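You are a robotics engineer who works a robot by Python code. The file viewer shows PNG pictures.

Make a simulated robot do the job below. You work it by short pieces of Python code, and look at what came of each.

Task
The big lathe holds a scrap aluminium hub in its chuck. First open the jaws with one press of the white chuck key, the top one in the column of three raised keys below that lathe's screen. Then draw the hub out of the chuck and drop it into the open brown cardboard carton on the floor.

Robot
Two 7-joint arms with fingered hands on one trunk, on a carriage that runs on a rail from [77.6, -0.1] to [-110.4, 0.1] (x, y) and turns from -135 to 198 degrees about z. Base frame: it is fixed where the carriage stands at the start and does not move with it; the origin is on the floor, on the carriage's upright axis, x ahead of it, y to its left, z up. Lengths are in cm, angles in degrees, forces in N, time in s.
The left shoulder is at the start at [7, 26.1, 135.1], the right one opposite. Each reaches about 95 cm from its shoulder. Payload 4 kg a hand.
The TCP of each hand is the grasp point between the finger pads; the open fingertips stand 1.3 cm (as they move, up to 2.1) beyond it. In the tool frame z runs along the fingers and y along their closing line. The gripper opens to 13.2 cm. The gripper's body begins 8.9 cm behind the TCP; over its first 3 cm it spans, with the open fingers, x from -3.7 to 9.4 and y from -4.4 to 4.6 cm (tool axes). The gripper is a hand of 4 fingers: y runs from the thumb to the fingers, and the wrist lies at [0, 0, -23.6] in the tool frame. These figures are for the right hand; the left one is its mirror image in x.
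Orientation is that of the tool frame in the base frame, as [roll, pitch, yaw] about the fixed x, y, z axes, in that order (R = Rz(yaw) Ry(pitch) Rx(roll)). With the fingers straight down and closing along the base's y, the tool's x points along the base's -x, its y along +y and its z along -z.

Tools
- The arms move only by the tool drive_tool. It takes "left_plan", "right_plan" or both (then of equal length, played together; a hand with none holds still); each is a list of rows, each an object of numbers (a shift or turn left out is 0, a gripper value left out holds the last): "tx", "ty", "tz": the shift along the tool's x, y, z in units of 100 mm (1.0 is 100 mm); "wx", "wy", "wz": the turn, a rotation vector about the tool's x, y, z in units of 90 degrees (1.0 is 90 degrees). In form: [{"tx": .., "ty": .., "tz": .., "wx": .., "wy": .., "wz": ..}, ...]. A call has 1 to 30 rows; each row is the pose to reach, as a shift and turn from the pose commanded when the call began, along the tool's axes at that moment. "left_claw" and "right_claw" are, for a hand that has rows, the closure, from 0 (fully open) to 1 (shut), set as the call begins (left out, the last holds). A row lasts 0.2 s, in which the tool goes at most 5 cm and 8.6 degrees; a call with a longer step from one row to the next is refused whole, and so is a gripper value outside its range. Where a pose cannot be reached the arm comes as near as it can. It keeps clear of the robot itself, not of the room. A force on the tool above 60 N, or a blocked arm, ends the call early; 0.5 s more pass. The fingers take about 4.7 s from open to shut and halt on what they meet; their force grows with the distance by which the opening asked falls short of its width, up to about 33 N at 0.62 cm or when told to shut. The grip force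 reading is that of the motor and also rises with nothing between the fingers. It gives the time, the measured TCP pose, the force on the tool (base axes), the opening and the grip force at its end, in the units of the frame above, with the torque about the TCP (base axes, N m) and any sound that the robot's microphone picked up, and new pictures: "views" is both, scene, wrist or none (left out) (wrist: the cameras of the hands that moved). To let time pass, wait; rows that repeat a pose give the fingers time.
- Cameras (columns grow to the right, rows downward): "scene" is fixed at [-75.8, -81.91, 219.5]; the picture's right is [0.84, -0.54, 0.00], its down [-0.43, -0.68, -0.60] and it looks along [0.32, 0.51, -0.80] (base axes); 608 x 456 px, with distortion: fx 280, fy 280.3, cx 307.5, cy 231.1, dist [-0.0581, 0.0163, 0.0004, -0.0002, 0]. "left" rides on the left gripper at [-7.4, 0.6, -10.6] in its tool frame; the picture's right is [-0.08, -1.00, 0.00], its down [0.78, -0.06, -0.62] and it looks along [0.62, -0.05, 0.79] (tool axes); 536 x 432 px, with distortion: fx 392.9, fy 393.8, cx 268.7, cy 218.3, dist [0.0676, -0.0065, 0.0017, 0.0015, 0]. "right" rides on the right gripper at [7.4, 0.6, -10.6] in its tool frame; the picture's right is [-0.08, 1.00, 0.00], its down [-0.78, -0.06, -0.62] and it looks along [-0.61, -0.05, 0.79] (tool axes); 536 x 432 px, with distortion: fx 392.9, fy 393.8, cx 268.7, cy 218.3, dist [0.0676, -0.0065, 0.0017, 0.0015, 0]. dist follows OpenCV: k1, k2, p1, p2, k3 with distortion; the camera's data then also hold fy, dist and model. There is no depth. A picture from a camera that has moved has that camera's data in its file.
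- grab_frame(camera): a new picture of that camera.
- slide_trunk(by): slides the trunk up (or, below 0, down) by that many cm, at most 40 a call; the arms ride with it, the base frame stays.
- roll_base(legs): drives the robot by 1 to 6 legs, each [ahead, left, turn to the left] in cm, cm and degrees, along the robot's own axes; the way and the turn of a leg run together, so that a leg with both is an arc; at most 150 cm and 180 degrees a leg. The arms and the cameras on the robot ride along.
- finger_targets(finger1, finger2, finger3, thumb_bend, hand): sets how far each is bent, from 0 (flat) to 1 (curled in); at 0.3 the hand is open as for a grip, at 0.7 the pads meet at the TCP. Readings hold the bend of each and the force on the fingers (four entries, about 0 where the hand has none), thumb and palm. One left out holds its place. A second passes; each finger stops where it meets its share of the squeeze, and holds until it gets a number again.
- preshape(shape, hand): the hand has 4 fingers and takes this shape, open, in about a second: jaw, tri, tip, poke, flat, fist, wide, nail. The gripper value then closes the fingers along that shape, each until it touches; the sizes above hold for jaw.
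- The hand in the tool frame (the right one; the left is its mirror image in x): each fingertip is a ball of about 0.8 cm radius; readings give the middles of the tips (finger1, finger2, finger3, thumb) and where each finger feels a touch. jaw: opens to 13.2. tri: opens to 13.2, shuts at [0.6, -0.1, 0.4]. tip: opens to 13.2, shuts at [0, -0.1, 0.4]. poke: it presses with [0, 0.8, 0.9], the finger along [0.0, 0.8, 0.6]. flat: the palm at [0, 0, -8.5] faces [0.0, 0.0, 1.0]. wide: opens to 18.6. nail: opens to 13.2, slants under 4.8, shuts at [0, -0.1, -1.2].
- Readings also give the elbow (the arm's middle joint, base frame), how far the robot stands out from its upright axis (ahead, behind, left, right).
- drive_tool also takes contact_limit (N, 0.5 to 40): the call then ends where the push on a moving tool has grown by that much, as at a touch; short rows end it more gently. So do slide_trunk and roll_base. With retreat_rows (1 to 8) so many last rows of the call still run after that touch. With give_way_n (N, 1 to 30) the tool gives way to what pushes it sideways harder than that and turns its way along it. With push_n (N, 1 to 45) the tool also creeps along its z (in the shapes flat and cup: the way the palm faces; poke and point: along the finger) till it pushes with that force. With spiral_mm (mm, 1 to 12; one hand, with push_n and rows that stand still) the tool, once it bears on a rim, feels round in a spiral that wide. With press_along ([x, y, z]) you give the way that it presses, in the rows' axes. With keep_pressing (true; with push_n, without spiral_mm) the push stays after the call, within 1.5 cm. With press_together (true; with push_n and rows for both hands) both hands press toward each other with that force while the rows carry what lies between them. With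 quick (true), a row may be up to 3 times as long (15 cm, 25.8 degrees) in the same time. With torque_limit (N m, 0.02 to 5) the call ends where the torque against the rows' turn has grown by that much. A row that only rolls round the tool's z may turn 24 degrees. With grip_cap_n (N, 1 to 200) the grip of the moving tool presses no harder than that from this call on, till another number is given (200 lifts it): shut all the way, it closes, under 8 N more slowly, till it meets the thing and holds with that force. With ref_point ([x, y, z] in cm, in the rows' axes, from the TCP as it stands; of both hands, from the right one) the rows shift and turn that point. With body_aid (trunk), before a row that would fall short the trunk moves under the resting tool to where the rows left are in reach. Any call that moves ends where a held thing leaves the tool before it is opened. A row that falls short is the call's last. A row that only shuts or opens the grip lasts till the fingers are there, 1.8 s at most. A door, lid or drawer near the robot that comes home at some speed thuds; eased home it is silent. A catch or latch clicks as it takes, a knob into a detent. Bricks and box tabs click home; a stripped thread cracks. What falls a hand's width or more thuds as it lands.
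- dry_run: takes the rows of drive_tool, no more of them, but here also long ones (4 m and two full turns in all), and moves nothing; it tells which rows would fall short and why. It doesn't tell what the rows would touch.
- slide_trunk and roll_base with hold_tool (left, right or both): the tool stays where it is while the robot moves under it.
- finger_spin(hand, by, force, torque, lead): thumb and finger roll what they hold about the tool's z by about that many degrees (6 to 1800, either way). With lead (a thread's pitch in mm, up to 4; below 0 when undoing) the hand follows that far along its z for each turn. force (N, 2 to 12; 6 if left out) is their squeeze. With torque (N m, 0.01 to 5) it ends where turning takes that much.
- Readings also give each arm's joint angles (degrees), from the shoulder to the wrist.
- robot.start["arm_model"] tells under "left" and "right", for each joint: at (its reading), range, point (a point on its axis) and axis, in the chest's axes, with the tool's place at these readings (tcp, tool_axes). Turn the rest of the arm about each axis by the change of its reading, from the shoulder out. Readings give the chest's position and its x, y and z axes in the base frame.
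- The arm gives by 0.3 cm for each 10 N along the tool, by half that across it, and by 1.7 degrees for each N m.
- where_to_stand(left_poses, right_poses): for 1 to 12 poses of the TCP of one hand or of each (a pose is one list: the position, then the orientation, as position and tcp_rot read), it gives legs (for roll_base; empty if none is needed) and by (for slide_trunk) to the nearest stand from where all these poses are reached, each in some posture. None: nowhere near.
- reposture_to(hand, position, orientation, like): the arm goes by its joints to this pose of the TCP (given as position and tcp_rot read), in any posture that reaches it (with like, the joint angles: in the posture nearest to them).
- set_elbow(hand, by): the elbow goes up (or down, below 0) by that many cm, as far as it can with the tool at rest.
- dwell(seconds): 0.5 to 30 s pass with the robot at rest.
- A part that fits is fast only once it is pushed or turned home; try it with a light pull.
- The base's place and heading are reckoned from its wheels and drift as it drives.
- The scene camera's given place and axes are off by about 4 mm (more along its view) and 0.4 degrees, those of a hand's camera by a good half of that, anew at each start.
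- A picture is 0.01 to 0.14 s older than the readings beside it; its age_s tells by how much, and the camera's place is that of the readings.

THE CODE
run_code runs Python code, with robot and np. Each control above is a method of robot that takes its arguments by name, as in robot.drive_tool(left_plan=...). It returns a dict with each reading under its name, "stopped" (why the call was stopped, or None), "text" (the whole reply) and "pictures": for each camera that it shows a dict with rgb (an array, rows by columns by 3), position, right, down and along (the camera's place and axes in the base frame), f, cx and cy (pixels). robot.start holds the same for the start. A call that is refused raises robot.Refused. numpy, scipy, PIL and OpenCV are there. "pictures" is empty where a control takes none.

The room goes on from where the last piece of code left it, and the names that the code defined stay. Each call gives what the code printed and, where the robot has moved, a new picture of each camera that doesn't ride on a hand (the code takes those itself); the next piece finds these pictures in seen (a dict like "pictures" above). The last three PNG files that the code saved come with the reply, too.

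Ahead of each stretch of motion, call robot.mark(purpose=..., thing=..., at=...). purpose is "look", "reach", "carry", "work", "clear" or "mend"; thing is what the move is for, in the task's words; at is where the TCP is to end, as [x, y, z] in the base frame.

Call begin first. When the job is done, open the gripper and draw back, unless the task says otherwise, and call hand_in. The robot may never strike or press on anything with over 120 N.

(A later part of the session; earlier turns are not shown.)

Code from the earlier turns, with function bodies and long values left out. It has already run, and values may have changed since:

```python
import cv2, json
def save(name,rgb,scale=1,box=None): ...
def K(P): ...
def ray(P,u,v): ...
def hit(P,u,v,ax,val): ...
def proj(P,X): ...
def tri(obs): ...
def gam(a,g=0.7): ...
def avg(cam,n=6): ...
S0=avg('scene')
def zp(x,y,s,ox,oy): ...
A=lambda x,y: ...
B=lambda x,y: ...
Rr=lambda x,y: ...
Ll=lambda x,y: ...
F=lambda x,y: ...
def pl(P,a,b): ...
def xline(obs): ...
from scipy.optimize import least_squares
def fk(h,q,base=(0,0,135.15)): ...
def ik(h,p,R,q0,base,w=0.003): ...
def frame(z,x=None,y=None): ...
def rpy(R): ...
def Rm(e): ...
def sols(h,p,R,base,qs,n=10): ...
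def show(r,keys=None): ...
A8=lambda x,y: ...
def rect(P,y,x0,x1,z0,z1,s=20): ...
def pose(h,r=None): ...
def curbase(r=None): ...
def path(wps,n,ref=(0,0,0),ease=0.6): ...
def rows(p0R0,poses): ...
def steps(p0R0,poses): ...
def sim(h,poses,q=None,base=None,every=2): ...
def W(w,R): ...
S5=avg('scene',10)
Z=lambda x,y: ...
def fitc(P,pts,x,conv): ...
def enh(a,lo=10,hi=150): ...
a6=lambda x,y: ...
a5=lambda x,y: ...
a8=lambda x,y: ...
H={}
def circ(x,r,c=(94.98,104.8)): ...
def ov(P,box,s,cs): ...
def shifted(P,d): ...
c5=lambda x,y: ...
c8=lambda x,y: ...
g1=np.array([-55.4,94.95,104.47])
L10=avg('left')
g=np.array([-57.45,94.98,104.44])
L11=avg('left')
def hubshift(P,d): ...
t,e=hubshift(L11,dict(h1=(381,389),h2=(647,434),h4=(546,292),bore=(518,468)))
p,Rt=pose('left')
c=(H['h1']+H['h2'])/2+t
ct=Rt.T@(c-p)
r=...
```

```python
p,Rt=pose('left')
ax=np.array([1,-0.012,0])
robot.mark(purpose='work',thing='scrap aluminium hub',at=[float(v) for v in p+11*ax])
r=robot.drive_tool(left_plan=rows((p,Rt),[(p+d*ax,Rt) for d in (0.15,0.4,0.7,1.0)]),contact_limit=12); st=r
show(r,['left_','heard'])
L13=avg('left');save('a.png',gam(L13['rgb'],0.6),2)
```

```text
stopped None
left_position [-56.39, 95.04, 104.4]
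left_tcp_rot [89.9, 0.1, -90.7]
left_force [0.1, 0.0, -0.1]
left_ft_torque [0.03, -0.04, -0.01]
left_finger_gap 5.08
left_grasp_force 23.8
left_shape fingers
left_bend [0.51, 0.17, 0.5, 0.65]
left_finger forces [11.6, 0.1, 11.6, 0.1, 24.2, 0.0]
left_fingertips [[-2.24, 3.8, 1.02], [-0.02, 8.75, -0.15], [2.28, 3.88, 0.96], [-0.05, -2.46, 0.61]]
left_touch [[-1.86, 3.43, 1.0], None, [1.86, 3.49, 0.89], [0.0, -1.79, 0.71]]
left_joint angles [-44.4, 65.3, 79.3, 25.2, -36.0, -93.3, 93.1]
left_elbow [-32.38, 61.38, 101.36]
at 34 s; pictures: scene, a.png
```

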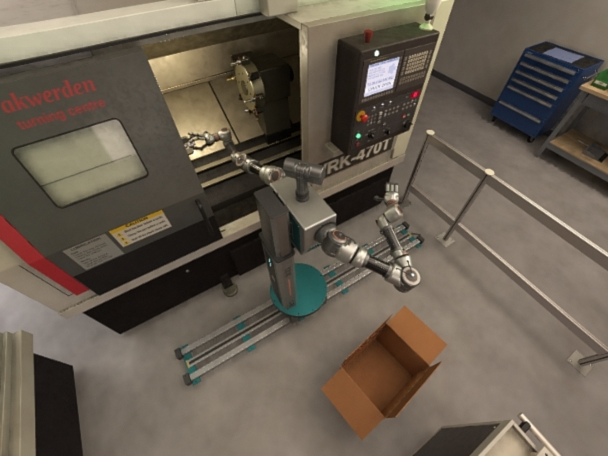

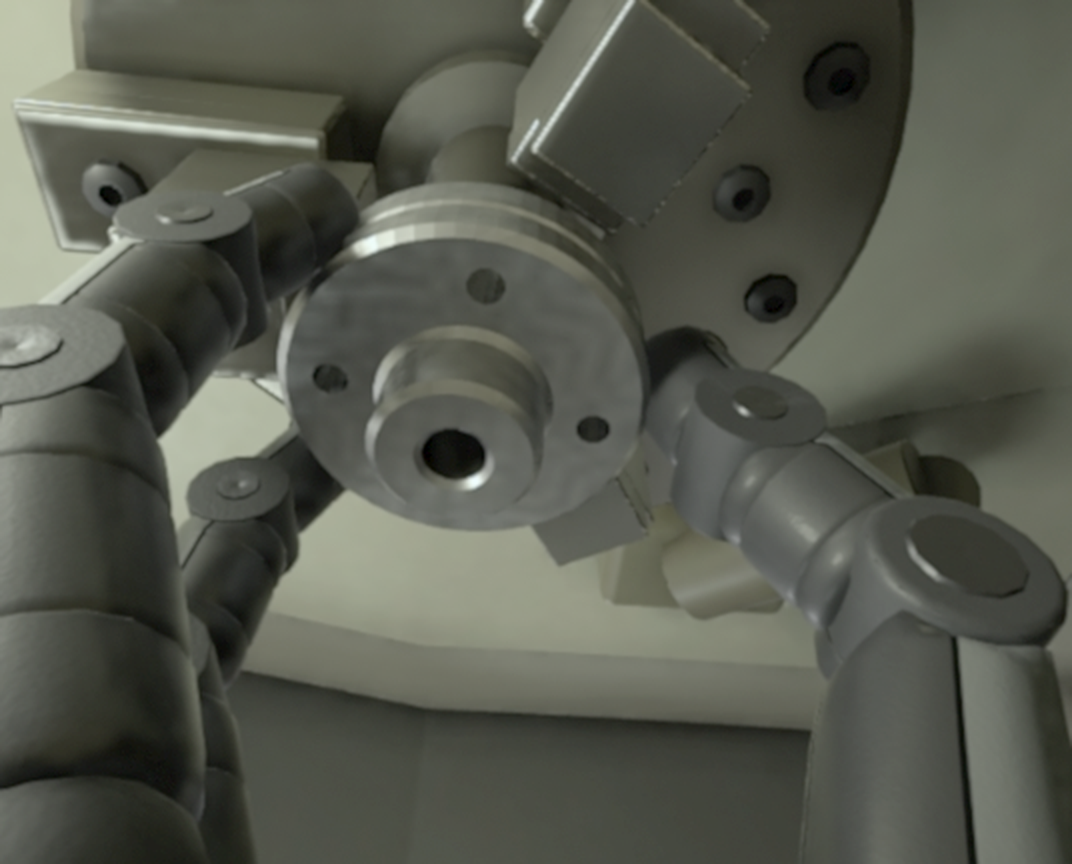

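```python
p,Rt=pose('left')
e=p+8.5*ax+[0,0,-0.2]
ps=path([(p,Rt),(e,Rt)],12,ease=0.6); ps=[(np.r_[q[:2],p[2]-0.2*min(1,(i+1)/3)],R) for i,(q,R) in enumerate(ps)]
robot.mark(purpose='work',thing='scrap aluminium hub',at=[float(v) for v in e])
r=robot.drive_tool(left_plan=rows((p,Rt),ps),contact_limit=10); st=r
show(r,['left_','heard'])
L14=avg('left');save('a.png',gam(L14['rgb'],0.6),2)
S14=avg('scene',10);save('b.png',gam(S14['rgb'],0.8),9,(165,70,285,190))
```

```text
stopped None
left_position [-47.92, 95.06, 104.34]
left_tcp_rot [89.9, 0.1, -90.7]
left_force [0.2, -0.3, 0.1]
left_ft_torque [-0.01, -0.03, 0.01]
left_finger_gap 5.08
left_grasp_force 23.8
left_shape fingers
left_bend [0.51, 0.17, 0.5, 0.65]
left_finger forces [11.6, 0.1, 11.7, 0.1, 24.3, 0.0]
left_fingertips [[-2.24, 3.8, 1.02], [-0.02, 8.75, -0.15], [2.28, 3.88, 0.96], [-0.05, -2.46, 0.61]]
left_touch [[-1.87, 3.4, 1.02], None, [1.97, 3.47, 1.06], [-0.07, -1.77, 0.69]]
left_joint angles [-32.1, 67.9, 66.6, 29.0, -36.7, -101.8, 92.0]
left_elbow [-28.87, 62.08, 100.78]
at 38 s; pictures: scene, a.png, b.png
```

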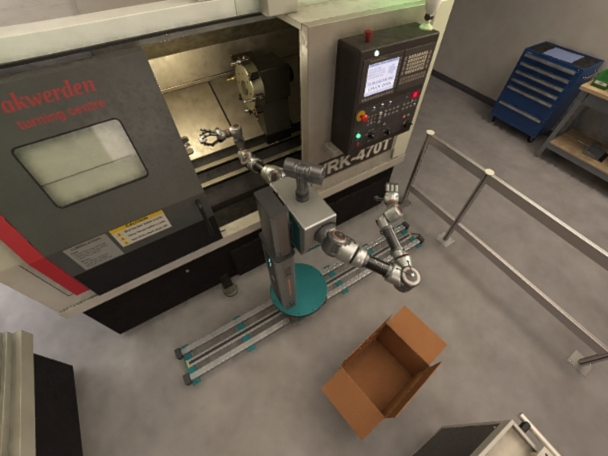

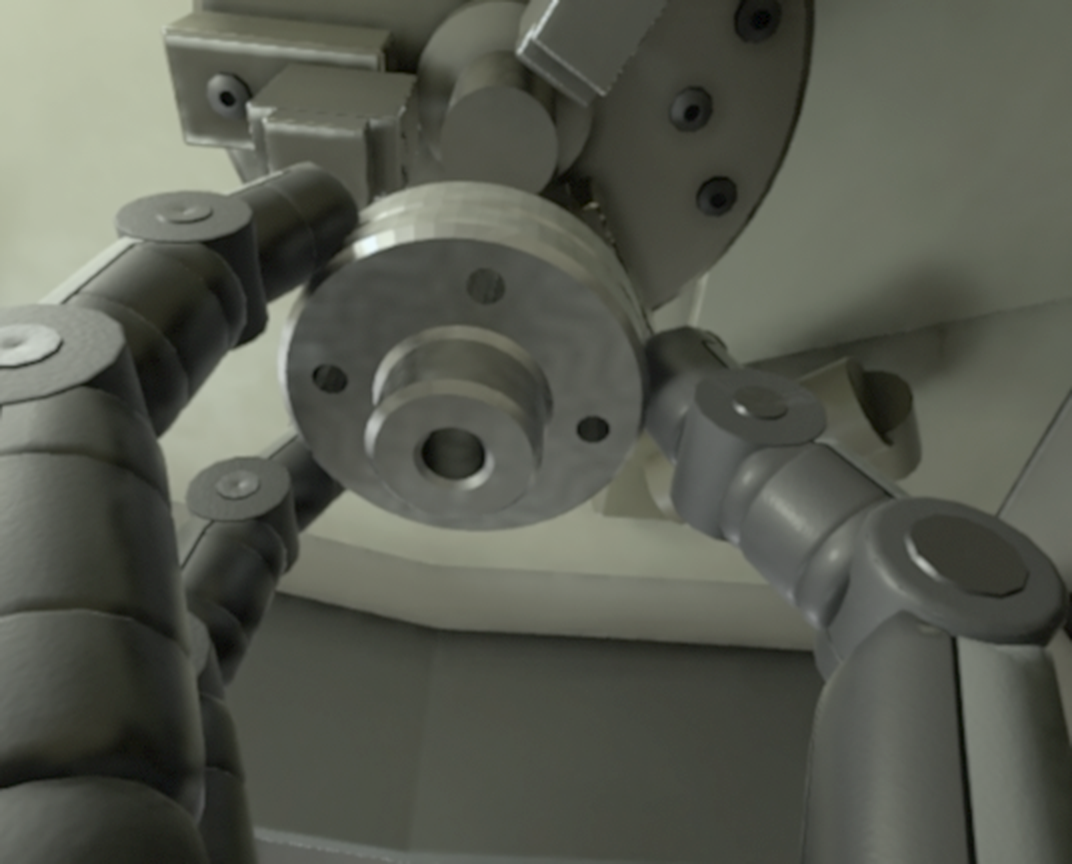

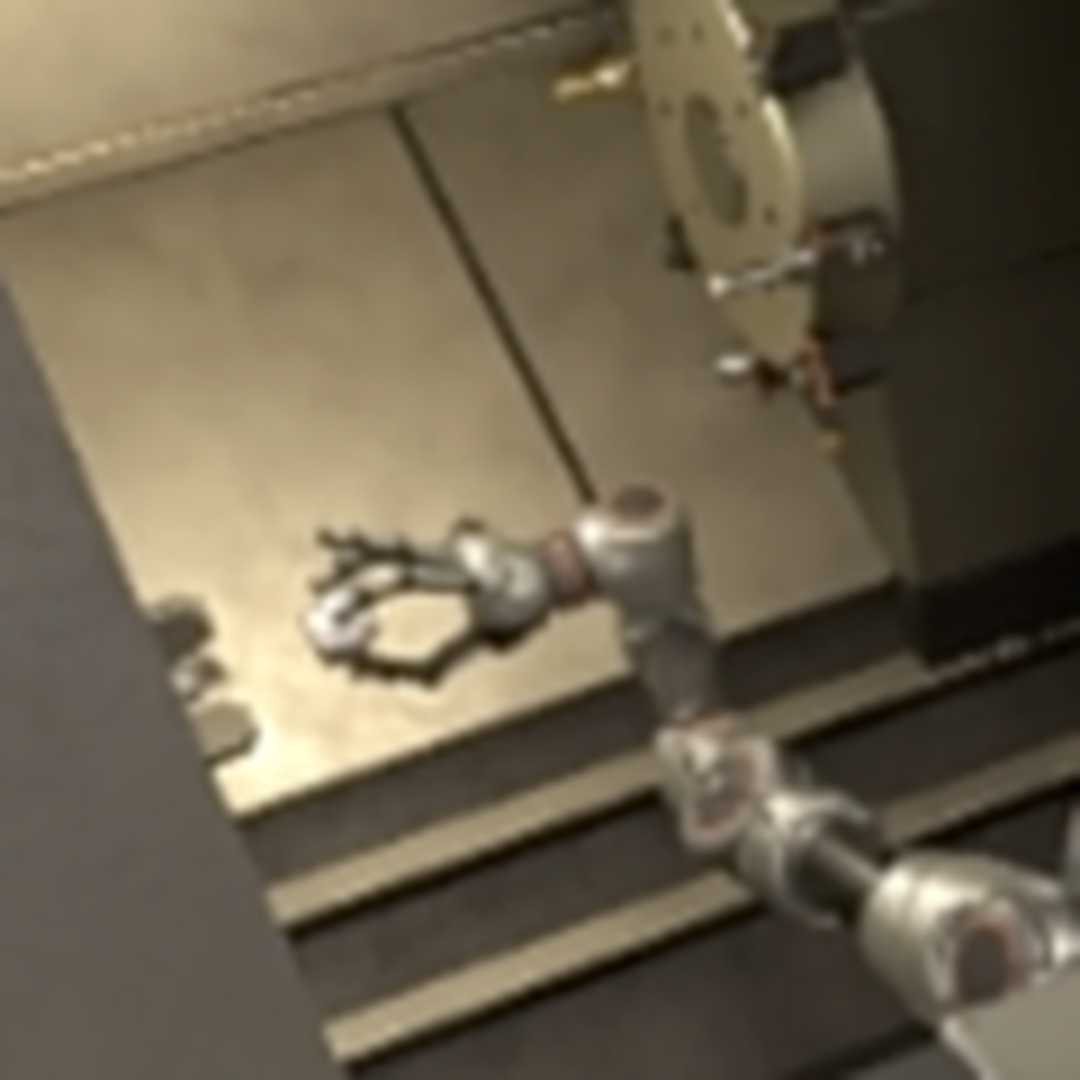

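```python
C=lambda x,y:zp(x,y,6,300,285)
cor=[hit(S0,*C(*q),2,34) for q in [(515,230),(776,488),(510,796),(250,490)]];print(cor,np.mean(cor,0))
u=cor[0]-cor[3];u/=np.linalg.norm(u)
def hitpl(P,uv,p0,n):
    o,d=ray(P,*uv);return o+d*((p0-o)@n)/(d@n)
print('near flap',hitpl(S0,C(553,178),cor[0],u),'far flap',hitpl(S0,C(850,460),cor[1],u))
v=np.cross(u,[0,0,1]);print('side flaps',hitpl(S0,C(628,122),cor[0],v),hitpl(S0,C(128,622),cor[3],v))
Rm1=frame((-0.78,0.62,0),x=(-0.62,-0.78,0))
PL1=path([pose('left'),W((-22,73,104),Rm1)],10,ref=(0,0,-23.6),ease=0.9)
print(steps(pose('left'),PL1));q=sim('left',PL1,every=3)
b2=(-31.7,-0.7,130)
for z in (116,121,126,130): q,_=ik('left',*PL1[-1],q,(-31.7,-0.7,z),w=0.01)
wl=[PL1[-1],W((-18,50,103.5),frame((-0.38,0.9,-0.2),x=(-0.92,-0.38,0))),W((-15,34,103),frame((-0.18,0.66,-0.73),x=(-1,-0.15,0))),W((-4,22,103),frame((0,0.17,-1),x=(-1,0,0)))]
PL2=path(wl,28,ref=(0,0,-23.6),ease=0.7);print(steps(PL1[-1],PL2));q=sim('left',PL2,q=q,base=b2)
print(robot.dry_run(left_plan=rows(pose('left'),PL1))['text'])
```

```text
[array([  1.81, -57.03,  34.  ]), array([  6.52, -92.36,  34.  ]), array([-34.58, -97.87,  34.  ]), array([-39.17, -62.81,  34.  ])] [-16.35 -77.52  34.  ]
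near flap [  1.85 -57.28  50.62] far flap [  6.69 -93.55  51.1 ]
side flaps [ 23.93 -53.92  29.26] [-55.1  -65.05  20.69]
(np.float64(1.6910736521256258), np.float64(5.631478493212966))
0 e0.00 [ -33.   66.   68.   32.  -37. -102.   91.] el [-30.  61. 100.] wr [-24.  94. 104.] tcp [-48.  95. 104.] cam [-37. 102. 105.]
3 e0.01 [ -38.   53.   74.   62.  -41. -103.   81.] el [-36.  58.  95.] wr [-23.  87. 104.] tcp [-46.  93. 104.] cam [-34.  97. 105.]
6 e0.00 [-40.  41.  73.  88. -40. -99.  74.] el [-40.  53.  91.] wr [-22.  78. 104.] tcp [-43.  90. 104.] cam [-30.  91. 105.]
9 e0.00 [-41.  37.  72.  99. -39. -98.  71.] el [-42.  51.  89.] wr [-22.  73. 104.] tcp [-40.  88. 104.] cam [-28.  87. 105.]
(np.float64(3.8632765532333146), np.float64(5.7387111605130645))
0 e0.00 [-35.  26.  56.  86. -47. -90.  94.] el [-41.  45. 102.] wr [-22.  72. 104.] tcp [-40.  87. 104.] cam [-27.  86. 104.]
2 e0.00 [-36.  22.  54.  93. -47. -89.  93.] el [-42.  43. 102.] wr [-21.  68. 104.] tcp [-38.  85. 103.] cam [-25.  83. 104.]
4 e0.00 [-37.  18.  51. 102. -48. -88.  92.] el [-44.  40. 101.] wr [-20.  63. 104.] tcp [-35.  82. 102.] cam [-23.  78. 103.]
6 e0.00 [-39.  13.  46. 110. -49. -87.  91.] el [-45.  37. 101.] wr [-19.  58. 104.] tcp [-32.  78. 101.] cam [-20.  73. 103.]
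8 e0.00 [-40.   8.  40. 119. -51. -86.  90.] el [-46.  33. 100.] wr [-18.  52. 104.] tcp [-28.  73.  99.] cam [-17.  66. 102.]
10 e0.00 [-41.   3.  32. 125. -51. -86.  88.] el [-47.  30. 100.] wr [-17.  46. 103.] tcp [-25.  67.  96.] cam [-15.  60. 100.]
12 e0.00 [-41.  -3.  25. 130. -48. -87.  86.] el [-47.  26. 100.] wr [-17.  41. 103.] tcp [-23.  61.  92.] cam [-13.  54.  98.]
14 e0.00 [-40.  -8.  19. 133. -45. -90.  83.] el [-46.  22. 100.] wr [-16.  37. 103.] tcp [-21.  55.  88.] cam [-12.  49.  95.]
16 e0.00 [-38. -12.  13. 134. -42. -92.  81.] el [-45.  19.  99.] wr [-15.  33. 103.] tcp [-19.  48.  85.] cam [-10.  43.  93.]
18 e0.00 [-35. -15.   7. 134. -40. -95.  79.] el [-43.  17.  99.] wr [-12.  30. 103.] tcp [-15.  42.  83.] cam [-7. 38. 92.]
20 e0.00 [-32. -18.   3. 133. -39. -97.  78.] el [-41.  15.  98.] wr [-10.  27. 103.] tcp [-12.  37.  81.] cam [-4. 34. 91.]
22 e0.00 [-28. -21.  -0. 131. -37. -99.  77.] el [-38.  13.  98.] wr [ -8.  25. 103.] tcp [-9. 33. 81.] cam [-1. 30. 91.]
24 e0.00 [ -26.  -22.   -2.  129.  -36. -100.   77.] el [-37.  12.  98.] wr [ -6.  24. 103.] tcp [-6. 29. 80.] cam [ 1. 27. 90.]
26 e0.00 [ -24.  -23.   -4.  128.  -34. -101.   78.] el [-36.  11.  97.] wr [ -4.  22. 103.] tcp [-5. 27. 80.] cam [ 3. 25. 90.]
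27 e0.00 [ -23.  -23.   -5.  127.  -33. -101.   78.] el [-35.  11.  97.] wr [ -4.  22. 103.] tcp [-4. 26. 80.] cam [ 3. 25. 90.]
every row is in reach
left fingertips at the last pose, as now bent (base frame): [[-39.8, 90.0, 107.7], [-40.4, 87.5, 112.7], [-42.7, 86.4, 107.8], [-40.9, 87.9, 101.5]]
at 38 s; pictures: scene
```

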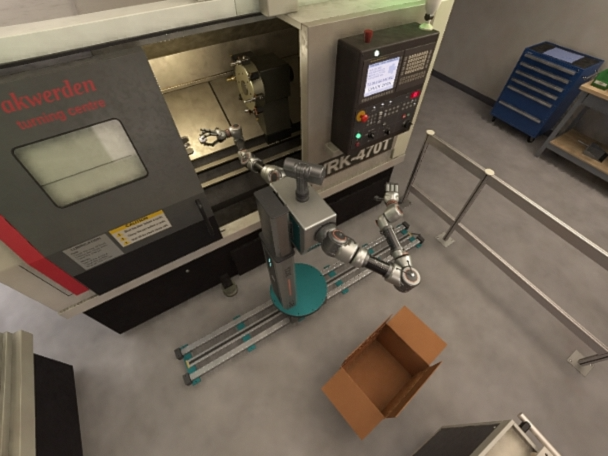

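```python
robot.mark(purpose='carry',thing='scrap aluminium hub',at=[-4,26,81])
r=robot.drive_tool(left_plan=rows(pose('left'),PL1)); st=r
show(r,['left_p','left_e','left_g','left_force','heard'])
if r['stopped'] is None and r['left_grasp_force']>15:
    r=robot.slide_trunk(by=20,hold_tool='left'); st=r
    show(r,['left_','chest p','right_pos','heard'])
    wl=[pose('left'),W((-18,50,104),frame((-0.38,0.9,-0.2),x=(-0.92,-0.38,0))),W((-15.5,34,104),frame((-0.18,0.66,-0.73),x=(-1,-0.15,0))),W((-4,22,104),frame((0,0.17,-1),x=(-1,0,0)))]
    PL2=path(wl,28,ref=(0,0,-23.6),ease=0.7);print(steps(pose('left'),PL2));q=sim('left',PL2,every=4)
    print(robot.dry_run(left_plan=rows(pose('left'),PL2))['text'])
```

```text
stopped None
left_position [-40.5, 87.63, 104.1]
left_force [-0.5, -0.5, -0.1]
left_grasp_force 23.2
left_elbow [-42.36, 50.9, 89.38]
stopped None
left_position [-40.49, 87.64, 104.06]
left_tcp_rot [90.2, 0.1, -128.5]
left_force [-1.3, -0.5, 0.3]
left_ft_torque [-0.02, -0.03, 0.0]
left_finger_gap 5.06
left_grasp_force 23.6
left_shape fingers
left_bend [0.51, 0.17, 0.5, 0.65]
left_finger forces [11.5, 0.0, 11.6, 0.0, 24.5, 0.0]
left_fingertips [[-2.24, 3.8, 1.02], [-0.02, 8.75, -0.15], [2.28, 3.88, 0.96], [-0.05, -2.46, 0.61]]
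left_touch [[-1.84, 3.41, 1.03], None, [1.94, 3.53, 1.04], [0.08, -1.84, 0.57]]
left_joint angles [-34.6, 26.9, 55.3, 82.5, -46.8, -89.7, 96.6]
left_elbow [-41.34, 45.21, 103.79]
right_position [25.86, -8.96, 126.1]
chest position [-31.75, 0.13, 131.15]
(np.float64(3.852233905488795), np.float64(5.787330762987972))
0 e0.00 [-35.  26.  55.  85. -47. -90.  96.] el [-41.  45. 103.] wr [-22.  72. 104.] tcp [-40.  87. 104.] cam [-27.  86. 105.]
4 e0.00 [-37.  18.  50. 100. -48. -89.  93.] el [-44.  40. 102.] wr [-20.  63. 104.] tcp [-35.  81. 102.] cam [-23.  78. 104.]
8 e0.00 [-40.   8.  39. 118. -51. -86.  92.] el [-46.  34. 102.] wr [-18.  51. 104.] tcp [-28.  73. 100.] cam [-17.  66. 102.]
12 e0.00 [-42.  -2.  24. 129. -48. -87.  87.] el [-47.  26. 101.] wr [-17.  41. 104.] tcp [-23.  61.  93.] cam [-13.  54.  98.]
16 e0.00 [-39. -11.  12. 134. -42. -92.  82.] el [-45.  19. 101.] wr [-15.  33. 104.] tcp [-19.  48.  86.] cam [-10.  43.  94.]
20 e0.00 [-33. -18.   2. 133. -38. -97.  79.] el [-41.  15.  99.] wr [-10.  27. 104.] tcp [-12.  37.  82.] cam [-4. 34. 92.]
24 e0.00 [ -26.  -22.   -3.  129.  -35. -100.   78.] el [-37.  12.  99.] wr [ -6.  23. 104.] tcp [-6. 29. 81.] cam [ 1. 27. 91.]
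27 e0.00 [ -23.  -23.   -5.  127.  -33. -101.   78.] el [-35.  11.  98.] wr [ -4.  22. 104.] tcp [-4. 26. 81.] cam [ 3. 25. 91.]
every row is in reach
left fingertips at the last pose, as now bent (base frame): [[-1.9, 29.7, 80.3], [-4.2, 34.5, 82.2], [-6.5, 29.8, 80.3], [-4.2, 23.6, 79.7]]
at 44 s; pictures: scene
```

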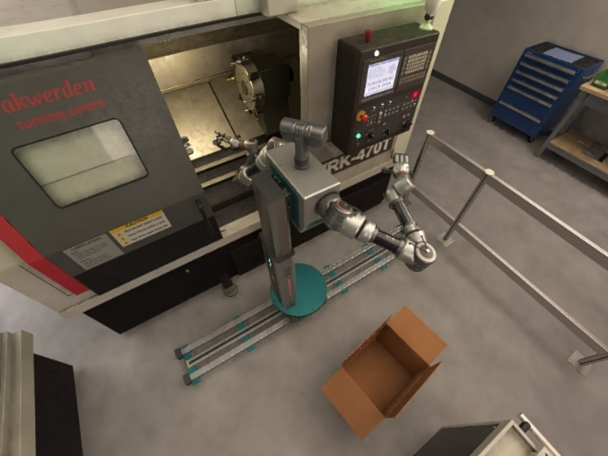

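```python
wl=[pose('left'),W((-18,50,104),frame((-0.38,0.9,-0.2),x=(-0.92,-0.38,0))),W((-15.5,32,104),frame((-0.18,0.58,-0.8),x=(-1,-0.15,0))),W((-2,20,104),frame((0,0.04,-1),x=(-1,0,0)))]
PL2=path(wl,28,ref=(0,0,-23.6),ease=0.7);print(steps(pose('left'),PL2))
print([(p+R@[0,8.75,-0.15]).round(0) for p,R in PL2[14::2]])
d=robot.dry_run(left_plan=rows(pose('left'),PL2))['text'];print(d)
if d.startswith('every row is in reach'):
    robot.mark(purpose='carry',thing='scrap aluminium hub',at=[float(v) for v in PL2[-1][0]])
    r=robot.drive_tool(left_plan=rows(pose('left'),PL2)); st=r
    show(r,['left_','chest p','stands','heard'])
    L15=avg('left');save('a.png',gam(L15['rgb'],0.6),1.5)
```

```text
(np.float64(4.148406421245843), np.float64(6.283605246923091))
[array([-22.,  57.,  94.]), array([-20.,  51.,  90.]), array([-16.,  46.,  86.]), array([-12.,  41.,  84.]), array([-8., 36., 83.]), array([-5., 33., 82.]), array([-3., 31., 81.])]
every row is in reach
left fingertips at the last pose, as now bent (base frame): [[0.1, 24.6, 79.5], [-2.2, 29.6, 80.8], [-4.5, 24.7, 79.5], [-2.2, 18.4, 79.7]]
stopped None
left_position [-2.08, 20.79, 80.49]
left_tcp_rot [177.8, -0.2, -179.9]
left_force [0.6, -0.2, -0.2]
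left_ft_torque [0.0, 0.0, 0.02]
left_finger_gap 5.06
left_grasp_force 23.1
left_shape fingers
left_bend [0.5, 0.17, 0.5, 0.65]
left_finger forces [12.1, 0.0, 12.3, 0.0, 23.3, 0.1]
left_fingertips [[-2.3, 3.97, 0.98], [-0.02, 8.75, -0.15], [2.27, 4.02, 1.05], [0.04, -2.29, 0.58]]
left_touch [[-1.84, 3.49, 1.03], None, [1.96, 3.61, 1.01], [-0.03, -1.57, 0.59]]
left_joint angles [-20.6, -8.0, -18.1, 127.8, -16.7, -110.2, 99.6]
left_elbow [-34.43, 20.03, 95.37]
stands out [130.5, 99.7, 32.6, 63.1]
chest position [-31.85, 0.08, 131.07]
at 50 s; pictures: scene, a.png
```

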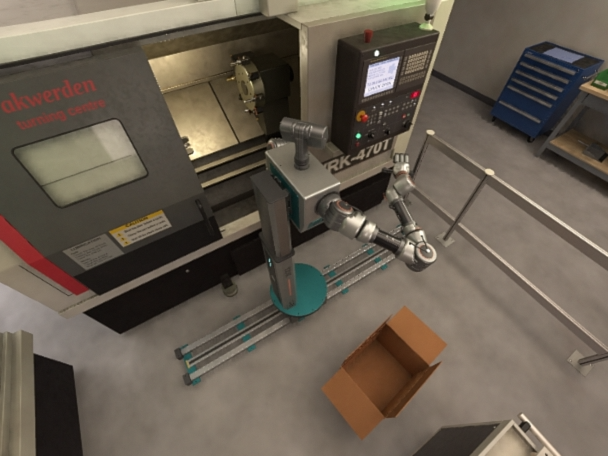

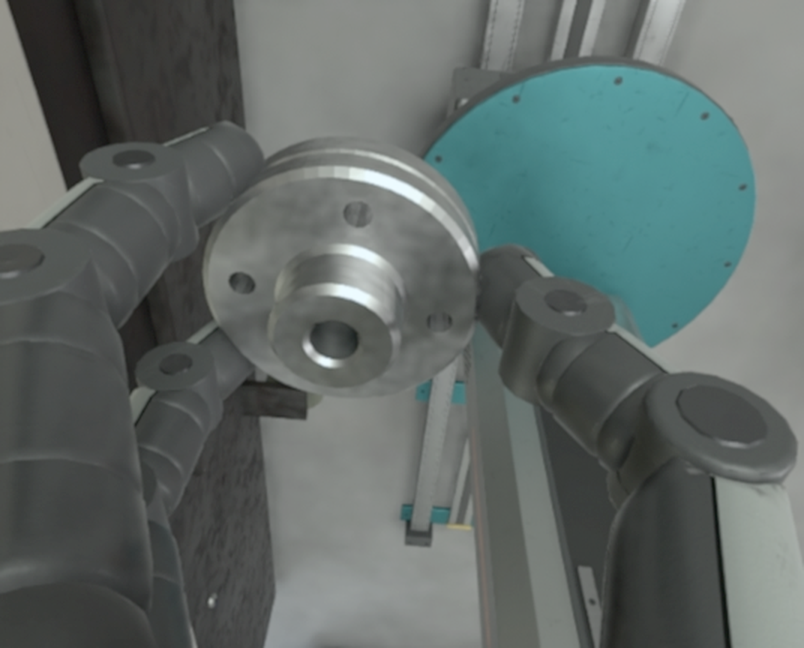

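```python
robot.mark(purpose='carry',thing='scrap aluminium hub',at=[-16.4,-77.5,31])
r=robot.roll_base(legs=[[0,0,-122]]); st=r
show(r,['left_p','left_tcp','left_e','left_g','left_j','right_p','right_e','chest','robot','heard'])
p,Rt=pose('left')
Rd=frame((0,-0.16,-1),x=Rt[:,0])
PL3=path([(p,Rt),(np.array([-16.4,-78.5,69.]),Rd)],16,ease=0.8);print(steps((p,Rt),PL3));q=sim('left',PL3,every=5)
print(robot.dry_run(left_plan=rows(pose('left'),PL3))['text'])
```

```text
stopped None
left_position [-29.55, -35.78, 80.48]
left_tcp_rot [177.7, -0.2, 58.5]
left_grasp_force 24.5
left_joint angles [-20.6, -8.1, -18.2, 127.8, -16.7, -110.3, 99.6]
left_elbow [-13.61, -7.73, 95.59]
right_position [-69.83, -44.28, 126.03]
right_elbow [-93.92, 6.11, 121.92]
robot x, y, heading [-31.87, 0.15, -122.0]
chest position [-31.9, 0.1, 131.07]
chest axes [[-0.5326, -0.8464, 0.0], [0.8464, -0.5326, 0.0002], [-0.0002, 0.0001, 1.0]]
(np.float64(4.178133268047883), np.float64(0.7531771113333734))
0 e0.00 [ -20.   -8.  -17.  127.  -16. -110.   99.] el [-13.  -8.  95.] wr [-30. -36. 104.] tcp [-29. -37.  80.] cam [-33. -43.  91.]
5 e0.00 [  -8.    1.   -4.  115.   -3. -104.   94.] el [-12. -18.  94.] wr [-26. -48. 100.] tcp [-25. -50.  77.] cam [-29. -55.  88.]
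10 e0.00 [ 10.  14.   3.  82.   9. -87.  86.] el [-11. -33.  96.] wr [-20. -65.  95.] tcp [-20. -68.  72.] cam [-23. -73.  83.]
15 e0.00 [ 26.  20.  -0.  51.  15. -71.  79.] el [-13. -42. 101.] wr [-16. -75.  92.] tcp [-16. -78.  69.] cam [-20. -83.  81.]
every row is in reach
left fingertips at the last pose, as now bent (base frame): [[-14.2, -82.7, 68.5], [-8.9, -83.2, 69.7], [-11.7, -78.9, 67.9], [-18.3, -77.5, 68.1]]
at 55 s; pictures: scene
```

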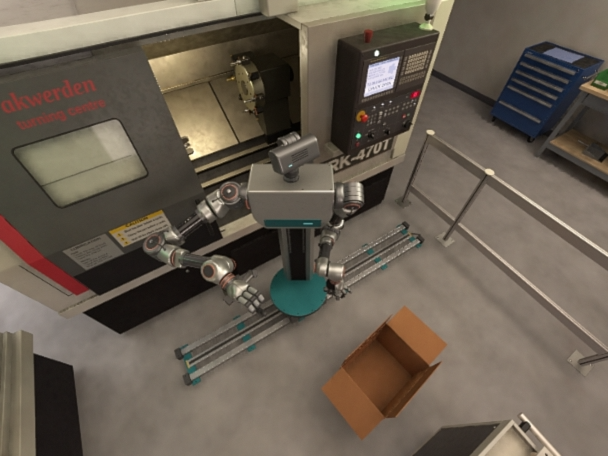

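```python
PL3=path([(p,Rt),(np.array([-17.2,-77.3,65.5]),Rd)],16,ease=0.8);print(steps((p,Rt),PL3))
d=robot.dry_run(left_plan=rows(pose('left'),PL3))['text'];print(d)
if d.startswith('every row is in reach'):
    robot.mark(purpose='carry',thing='scrap aluminium hub',at=[-17.2,-77.3,31.5])
    r=robot.drive_tool(left_plan=rows(pose('left'),PL3)); st=r
    show(r,['left_p','left_tcp','left_e','left_g','left_j','heard'])
    L16=avg('left');im=cv2.resize(gam(L16['rgb'],0.6),None,fx=1.5,fy=1.5)
    for X in cor:
        u=proj(L16,X)[0];cv2.circle(im,tuple(int(x) for x in (u+.5)*1.5),4,(255,0,0),-1)
    save('a.png',im)
    pp,RR=pose('left');w=pp-23.6*RR[:,2];el=np.array(r['left_elbow']);zf=np.interp(60,[-el[1],-w[1]],[el[2],w[2]]);print('forearm over flap',zf)
```

```text
(np.float64(4.14970971106), np.float64(0.7531771113333757))
every row is in reach
left fingertips at the last pose, as now bent (base frame): [[-15.1, -81.5, 65.0], [-9.7, -82.0, 66.2], [-12.5, -77.7, 64.4], [-19.1, -76.3, 64.6]]
stopped None
left_position [-17.05, -77.37, 65.42]
left_tcp_rot [175.4, 7.6, 58.0]
left_grasp_force 23.2
left_joint angles [28.3, 18.2, -1.4, 42.5, 14.3, -64.2, 78.7]
left_elbow [-14.13, -42.36, 101.07]
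forearm over flap 94.1347740073907
at 59 s; pictures: scene, a.png
```

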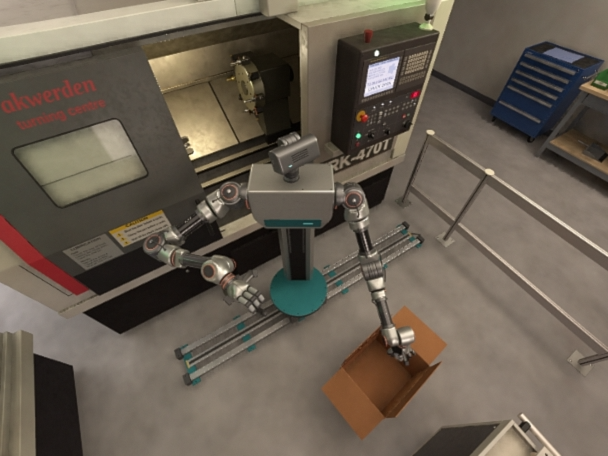

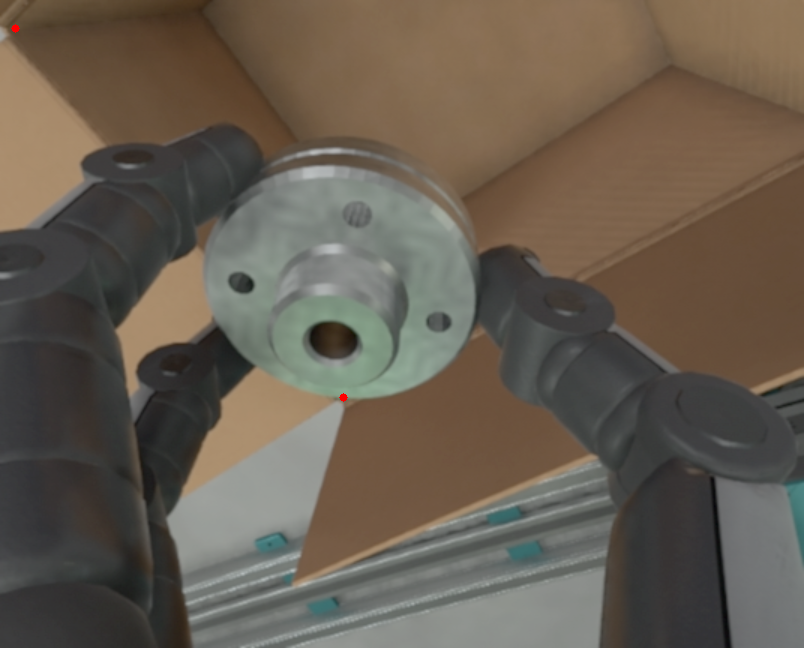

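```python
print('flap corner',tri([(S0,*C(553,178)),(L16,293/1.5-.5,584/1.5-.5)]))
robot.mark(purpose='carry',thing='scrap aluminium hub',at=[-17.1,-77.4,32.4])
r=robot.slide_trunk(by=-33); st=r
show(r,['left_p','left_force','left_e','left_g','heard'])
if r['stopped'] is None:
    robot.mark(purpose='clear',thing='scrap aluminium hub',at=[float(v) for v in r['left_position']])
    r=robot.finger_targets(finger1=0.3,finger3=0.3,thumb_bend=0.3,hand='left'); st=r
    print(r['text'][-200:]);show(r,['left_g','left_finger','heard'])
    L17=avg('left');save('a.png',gam(L17['rgb'],0.6),1.5)
    S17=avg('scene');save('b.png',gam(S17['rgb']),6,(300,285,470,456))
```

```text
flap corner (array([  0.68, -57.93,  53.99]), [array([ 0.6, -0.1]), array([ 4.4, -0.9])])
stopped None
left_position [-17.16, -77.53, 32.37]
left_force [-0.6, 0.5, -0.3]
left_grasp_force 23.7
left_elbow [-13.82, -42.51, 68.17]
, heading: [-31.87, 0.15, -121.9]
stands out: [66.2, 79.5, 117.0, 90.8]
chest position: [-31.82, 0.09, 98.03]
chest axes: [[-0.5321, -0.8467, 0.0], [0.8467, -0.5321, 0.0], [0.0, 0.0, 1.0]]
heard: thud
stopped None
left_finger_gap 13.61
left_grasp_force 0.0
left_finger forces [0.0, 0.0, 0.0, 0.0, 0.0, 0.0]
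left_fingertips [[-2.31, 7.42, 0.54], [-0.02, 8.75, -0.15], [2.26, 7.38, 0.61], [-0.03, -7.61, 0.4]]
heard thud
at 65 s; pictures: scene, a.png, b.png
```

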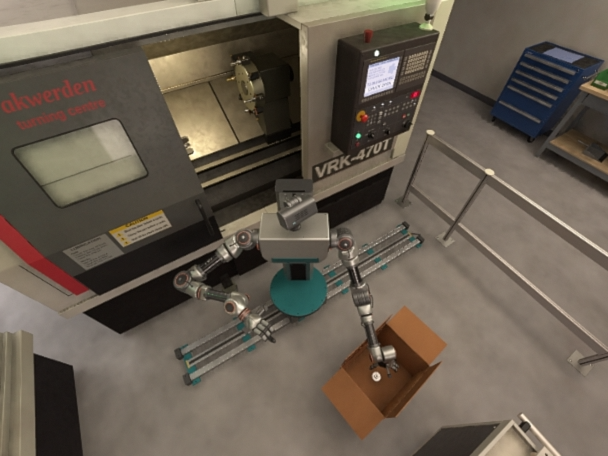

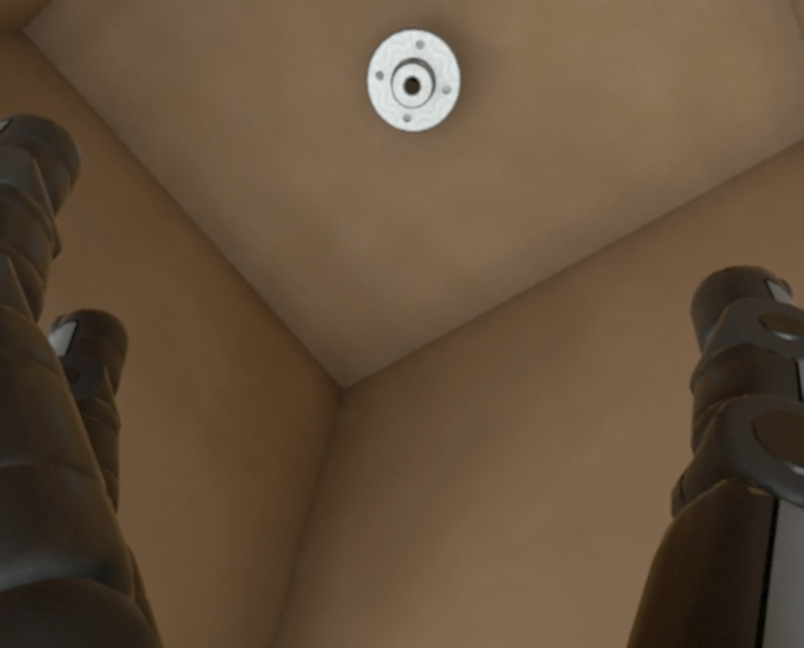

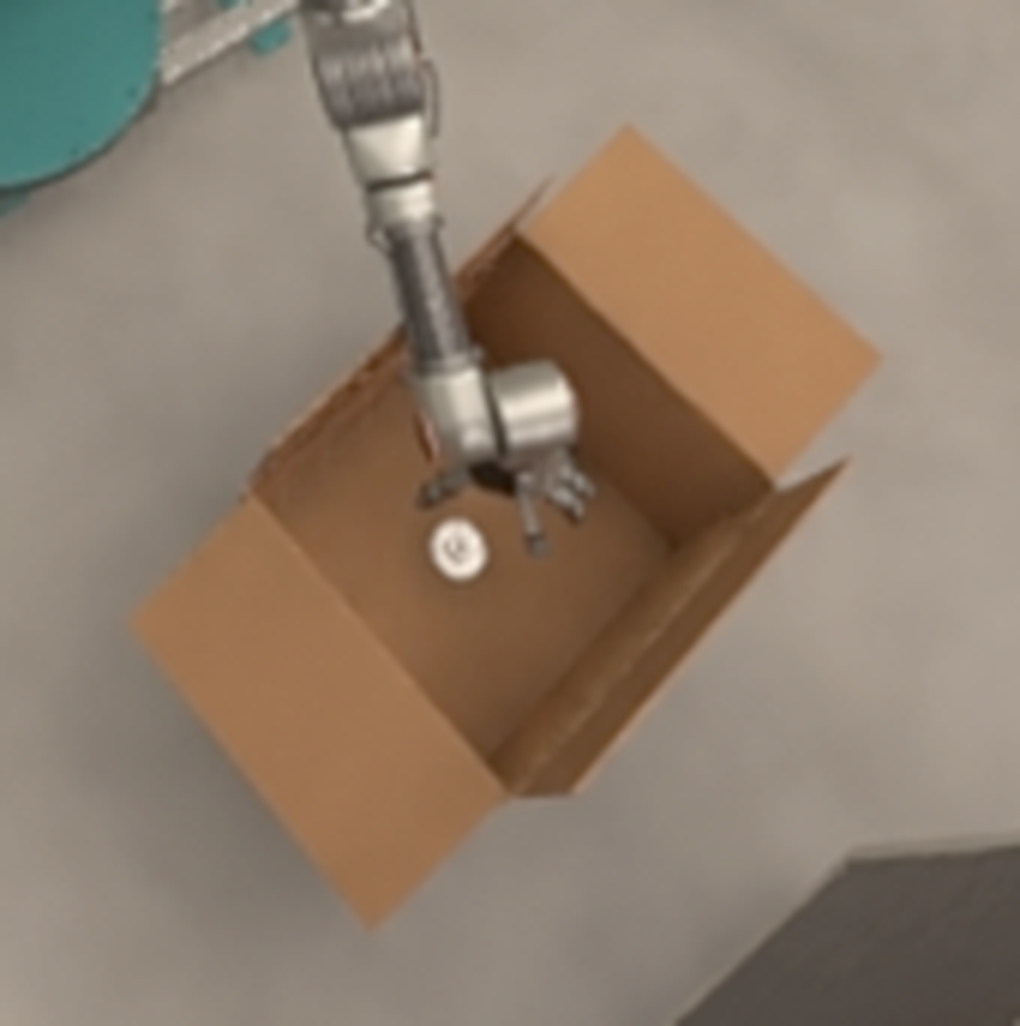

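```python
robot.mark(purpose='clear',thing='open brown cardboard carton',at=[-17.2,-77.5,69.4])
r=robot.slide_trunk(by=37); st=r
show(r,['left_p','left_force','right_p','heard'])
S18=avg('scene',10)
im=np.hstack([cv2.resize(P['rgb'][20:160,335:445],None,fx=6,fy=6,interpolation=cv2.INTER_CUBIC) for P in (S5,S18)]);save('a.png',im)
save('b.png',np.clip(np.abs(S18['rgb'].astype(int)-S0['rgb'])*4,0,255).astype(np.uint8),2)
```

```text
stopped None
left_position [-17.36, -77.32, 69.34]
left_force [0.3, 0.2, 0.8]
right_position [-69.68, -44.27, 130.04]
at 70 s; pictures: scene, a.png, b.png
```

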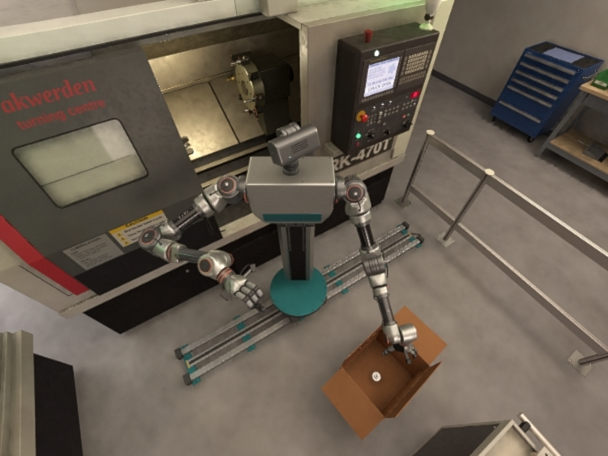

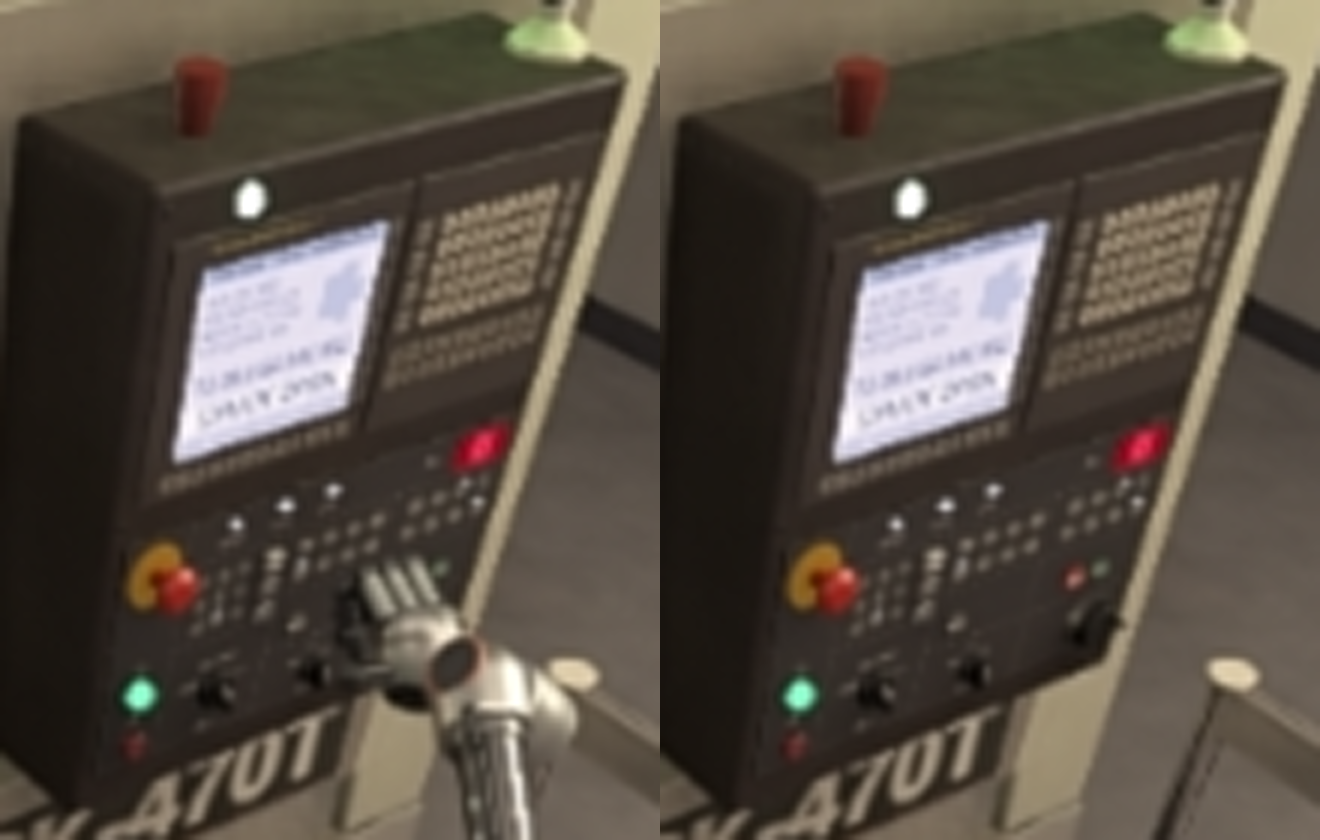

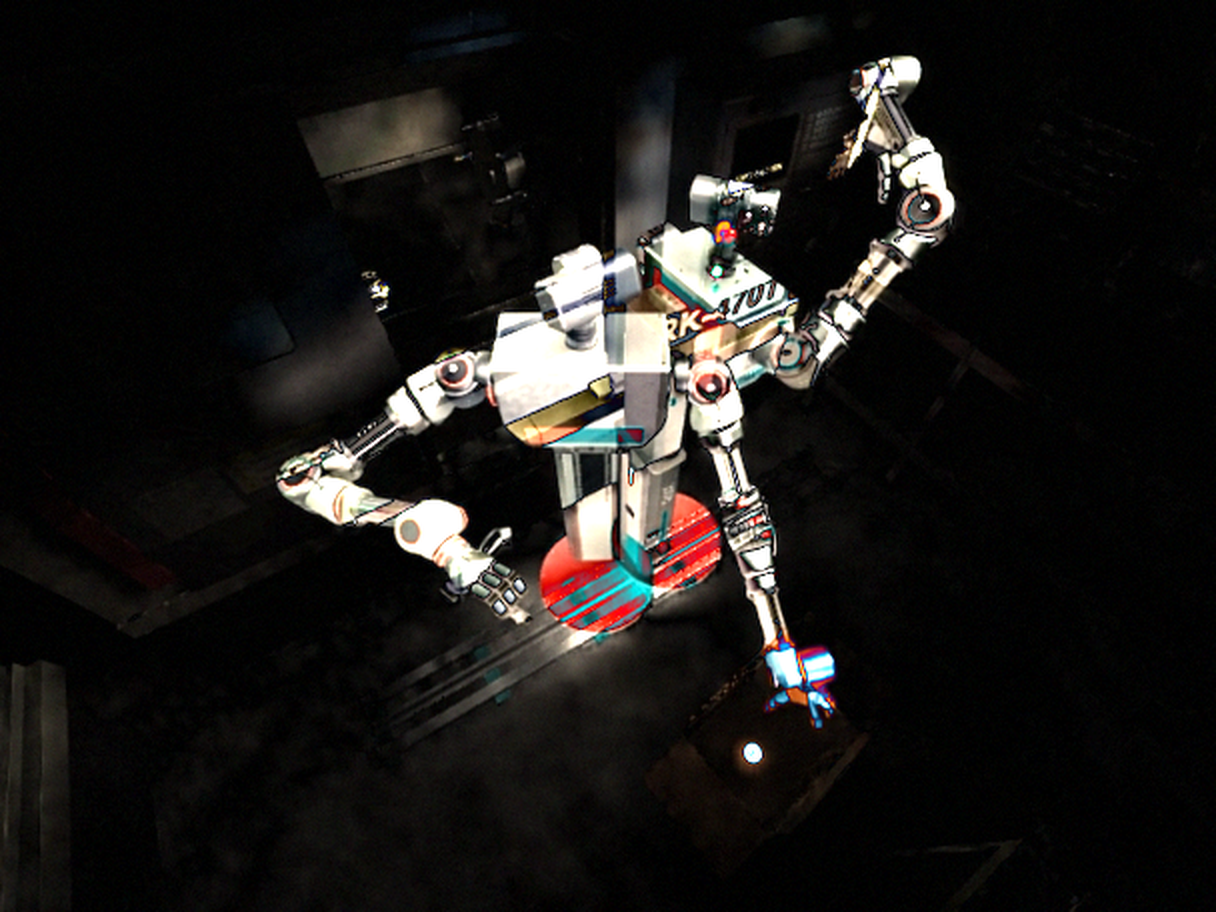

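```python
robot.mark(purpose='clear',thing='white chuck key',at=[float(v) for v in st['right_position']])
r=robot.preshape(shape='jaw',hand='right'); st=r
show(r,['finger_gap','_position','heard'])
```

```text
stopped None
left_position [-17.35, -77.31, 69.36]
left_finger_gap 13.62
right_position [-69.68, -44.26, 130.08]
right_finger_gap 13.11
at 71 s; pictures: scene
```

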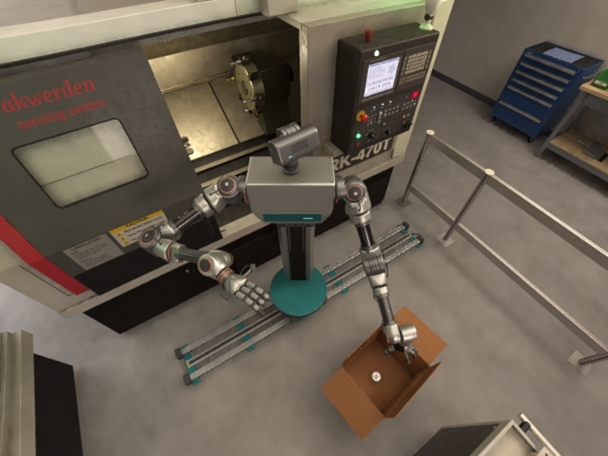

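Request:
hand_in()

```text
Handed in.
```

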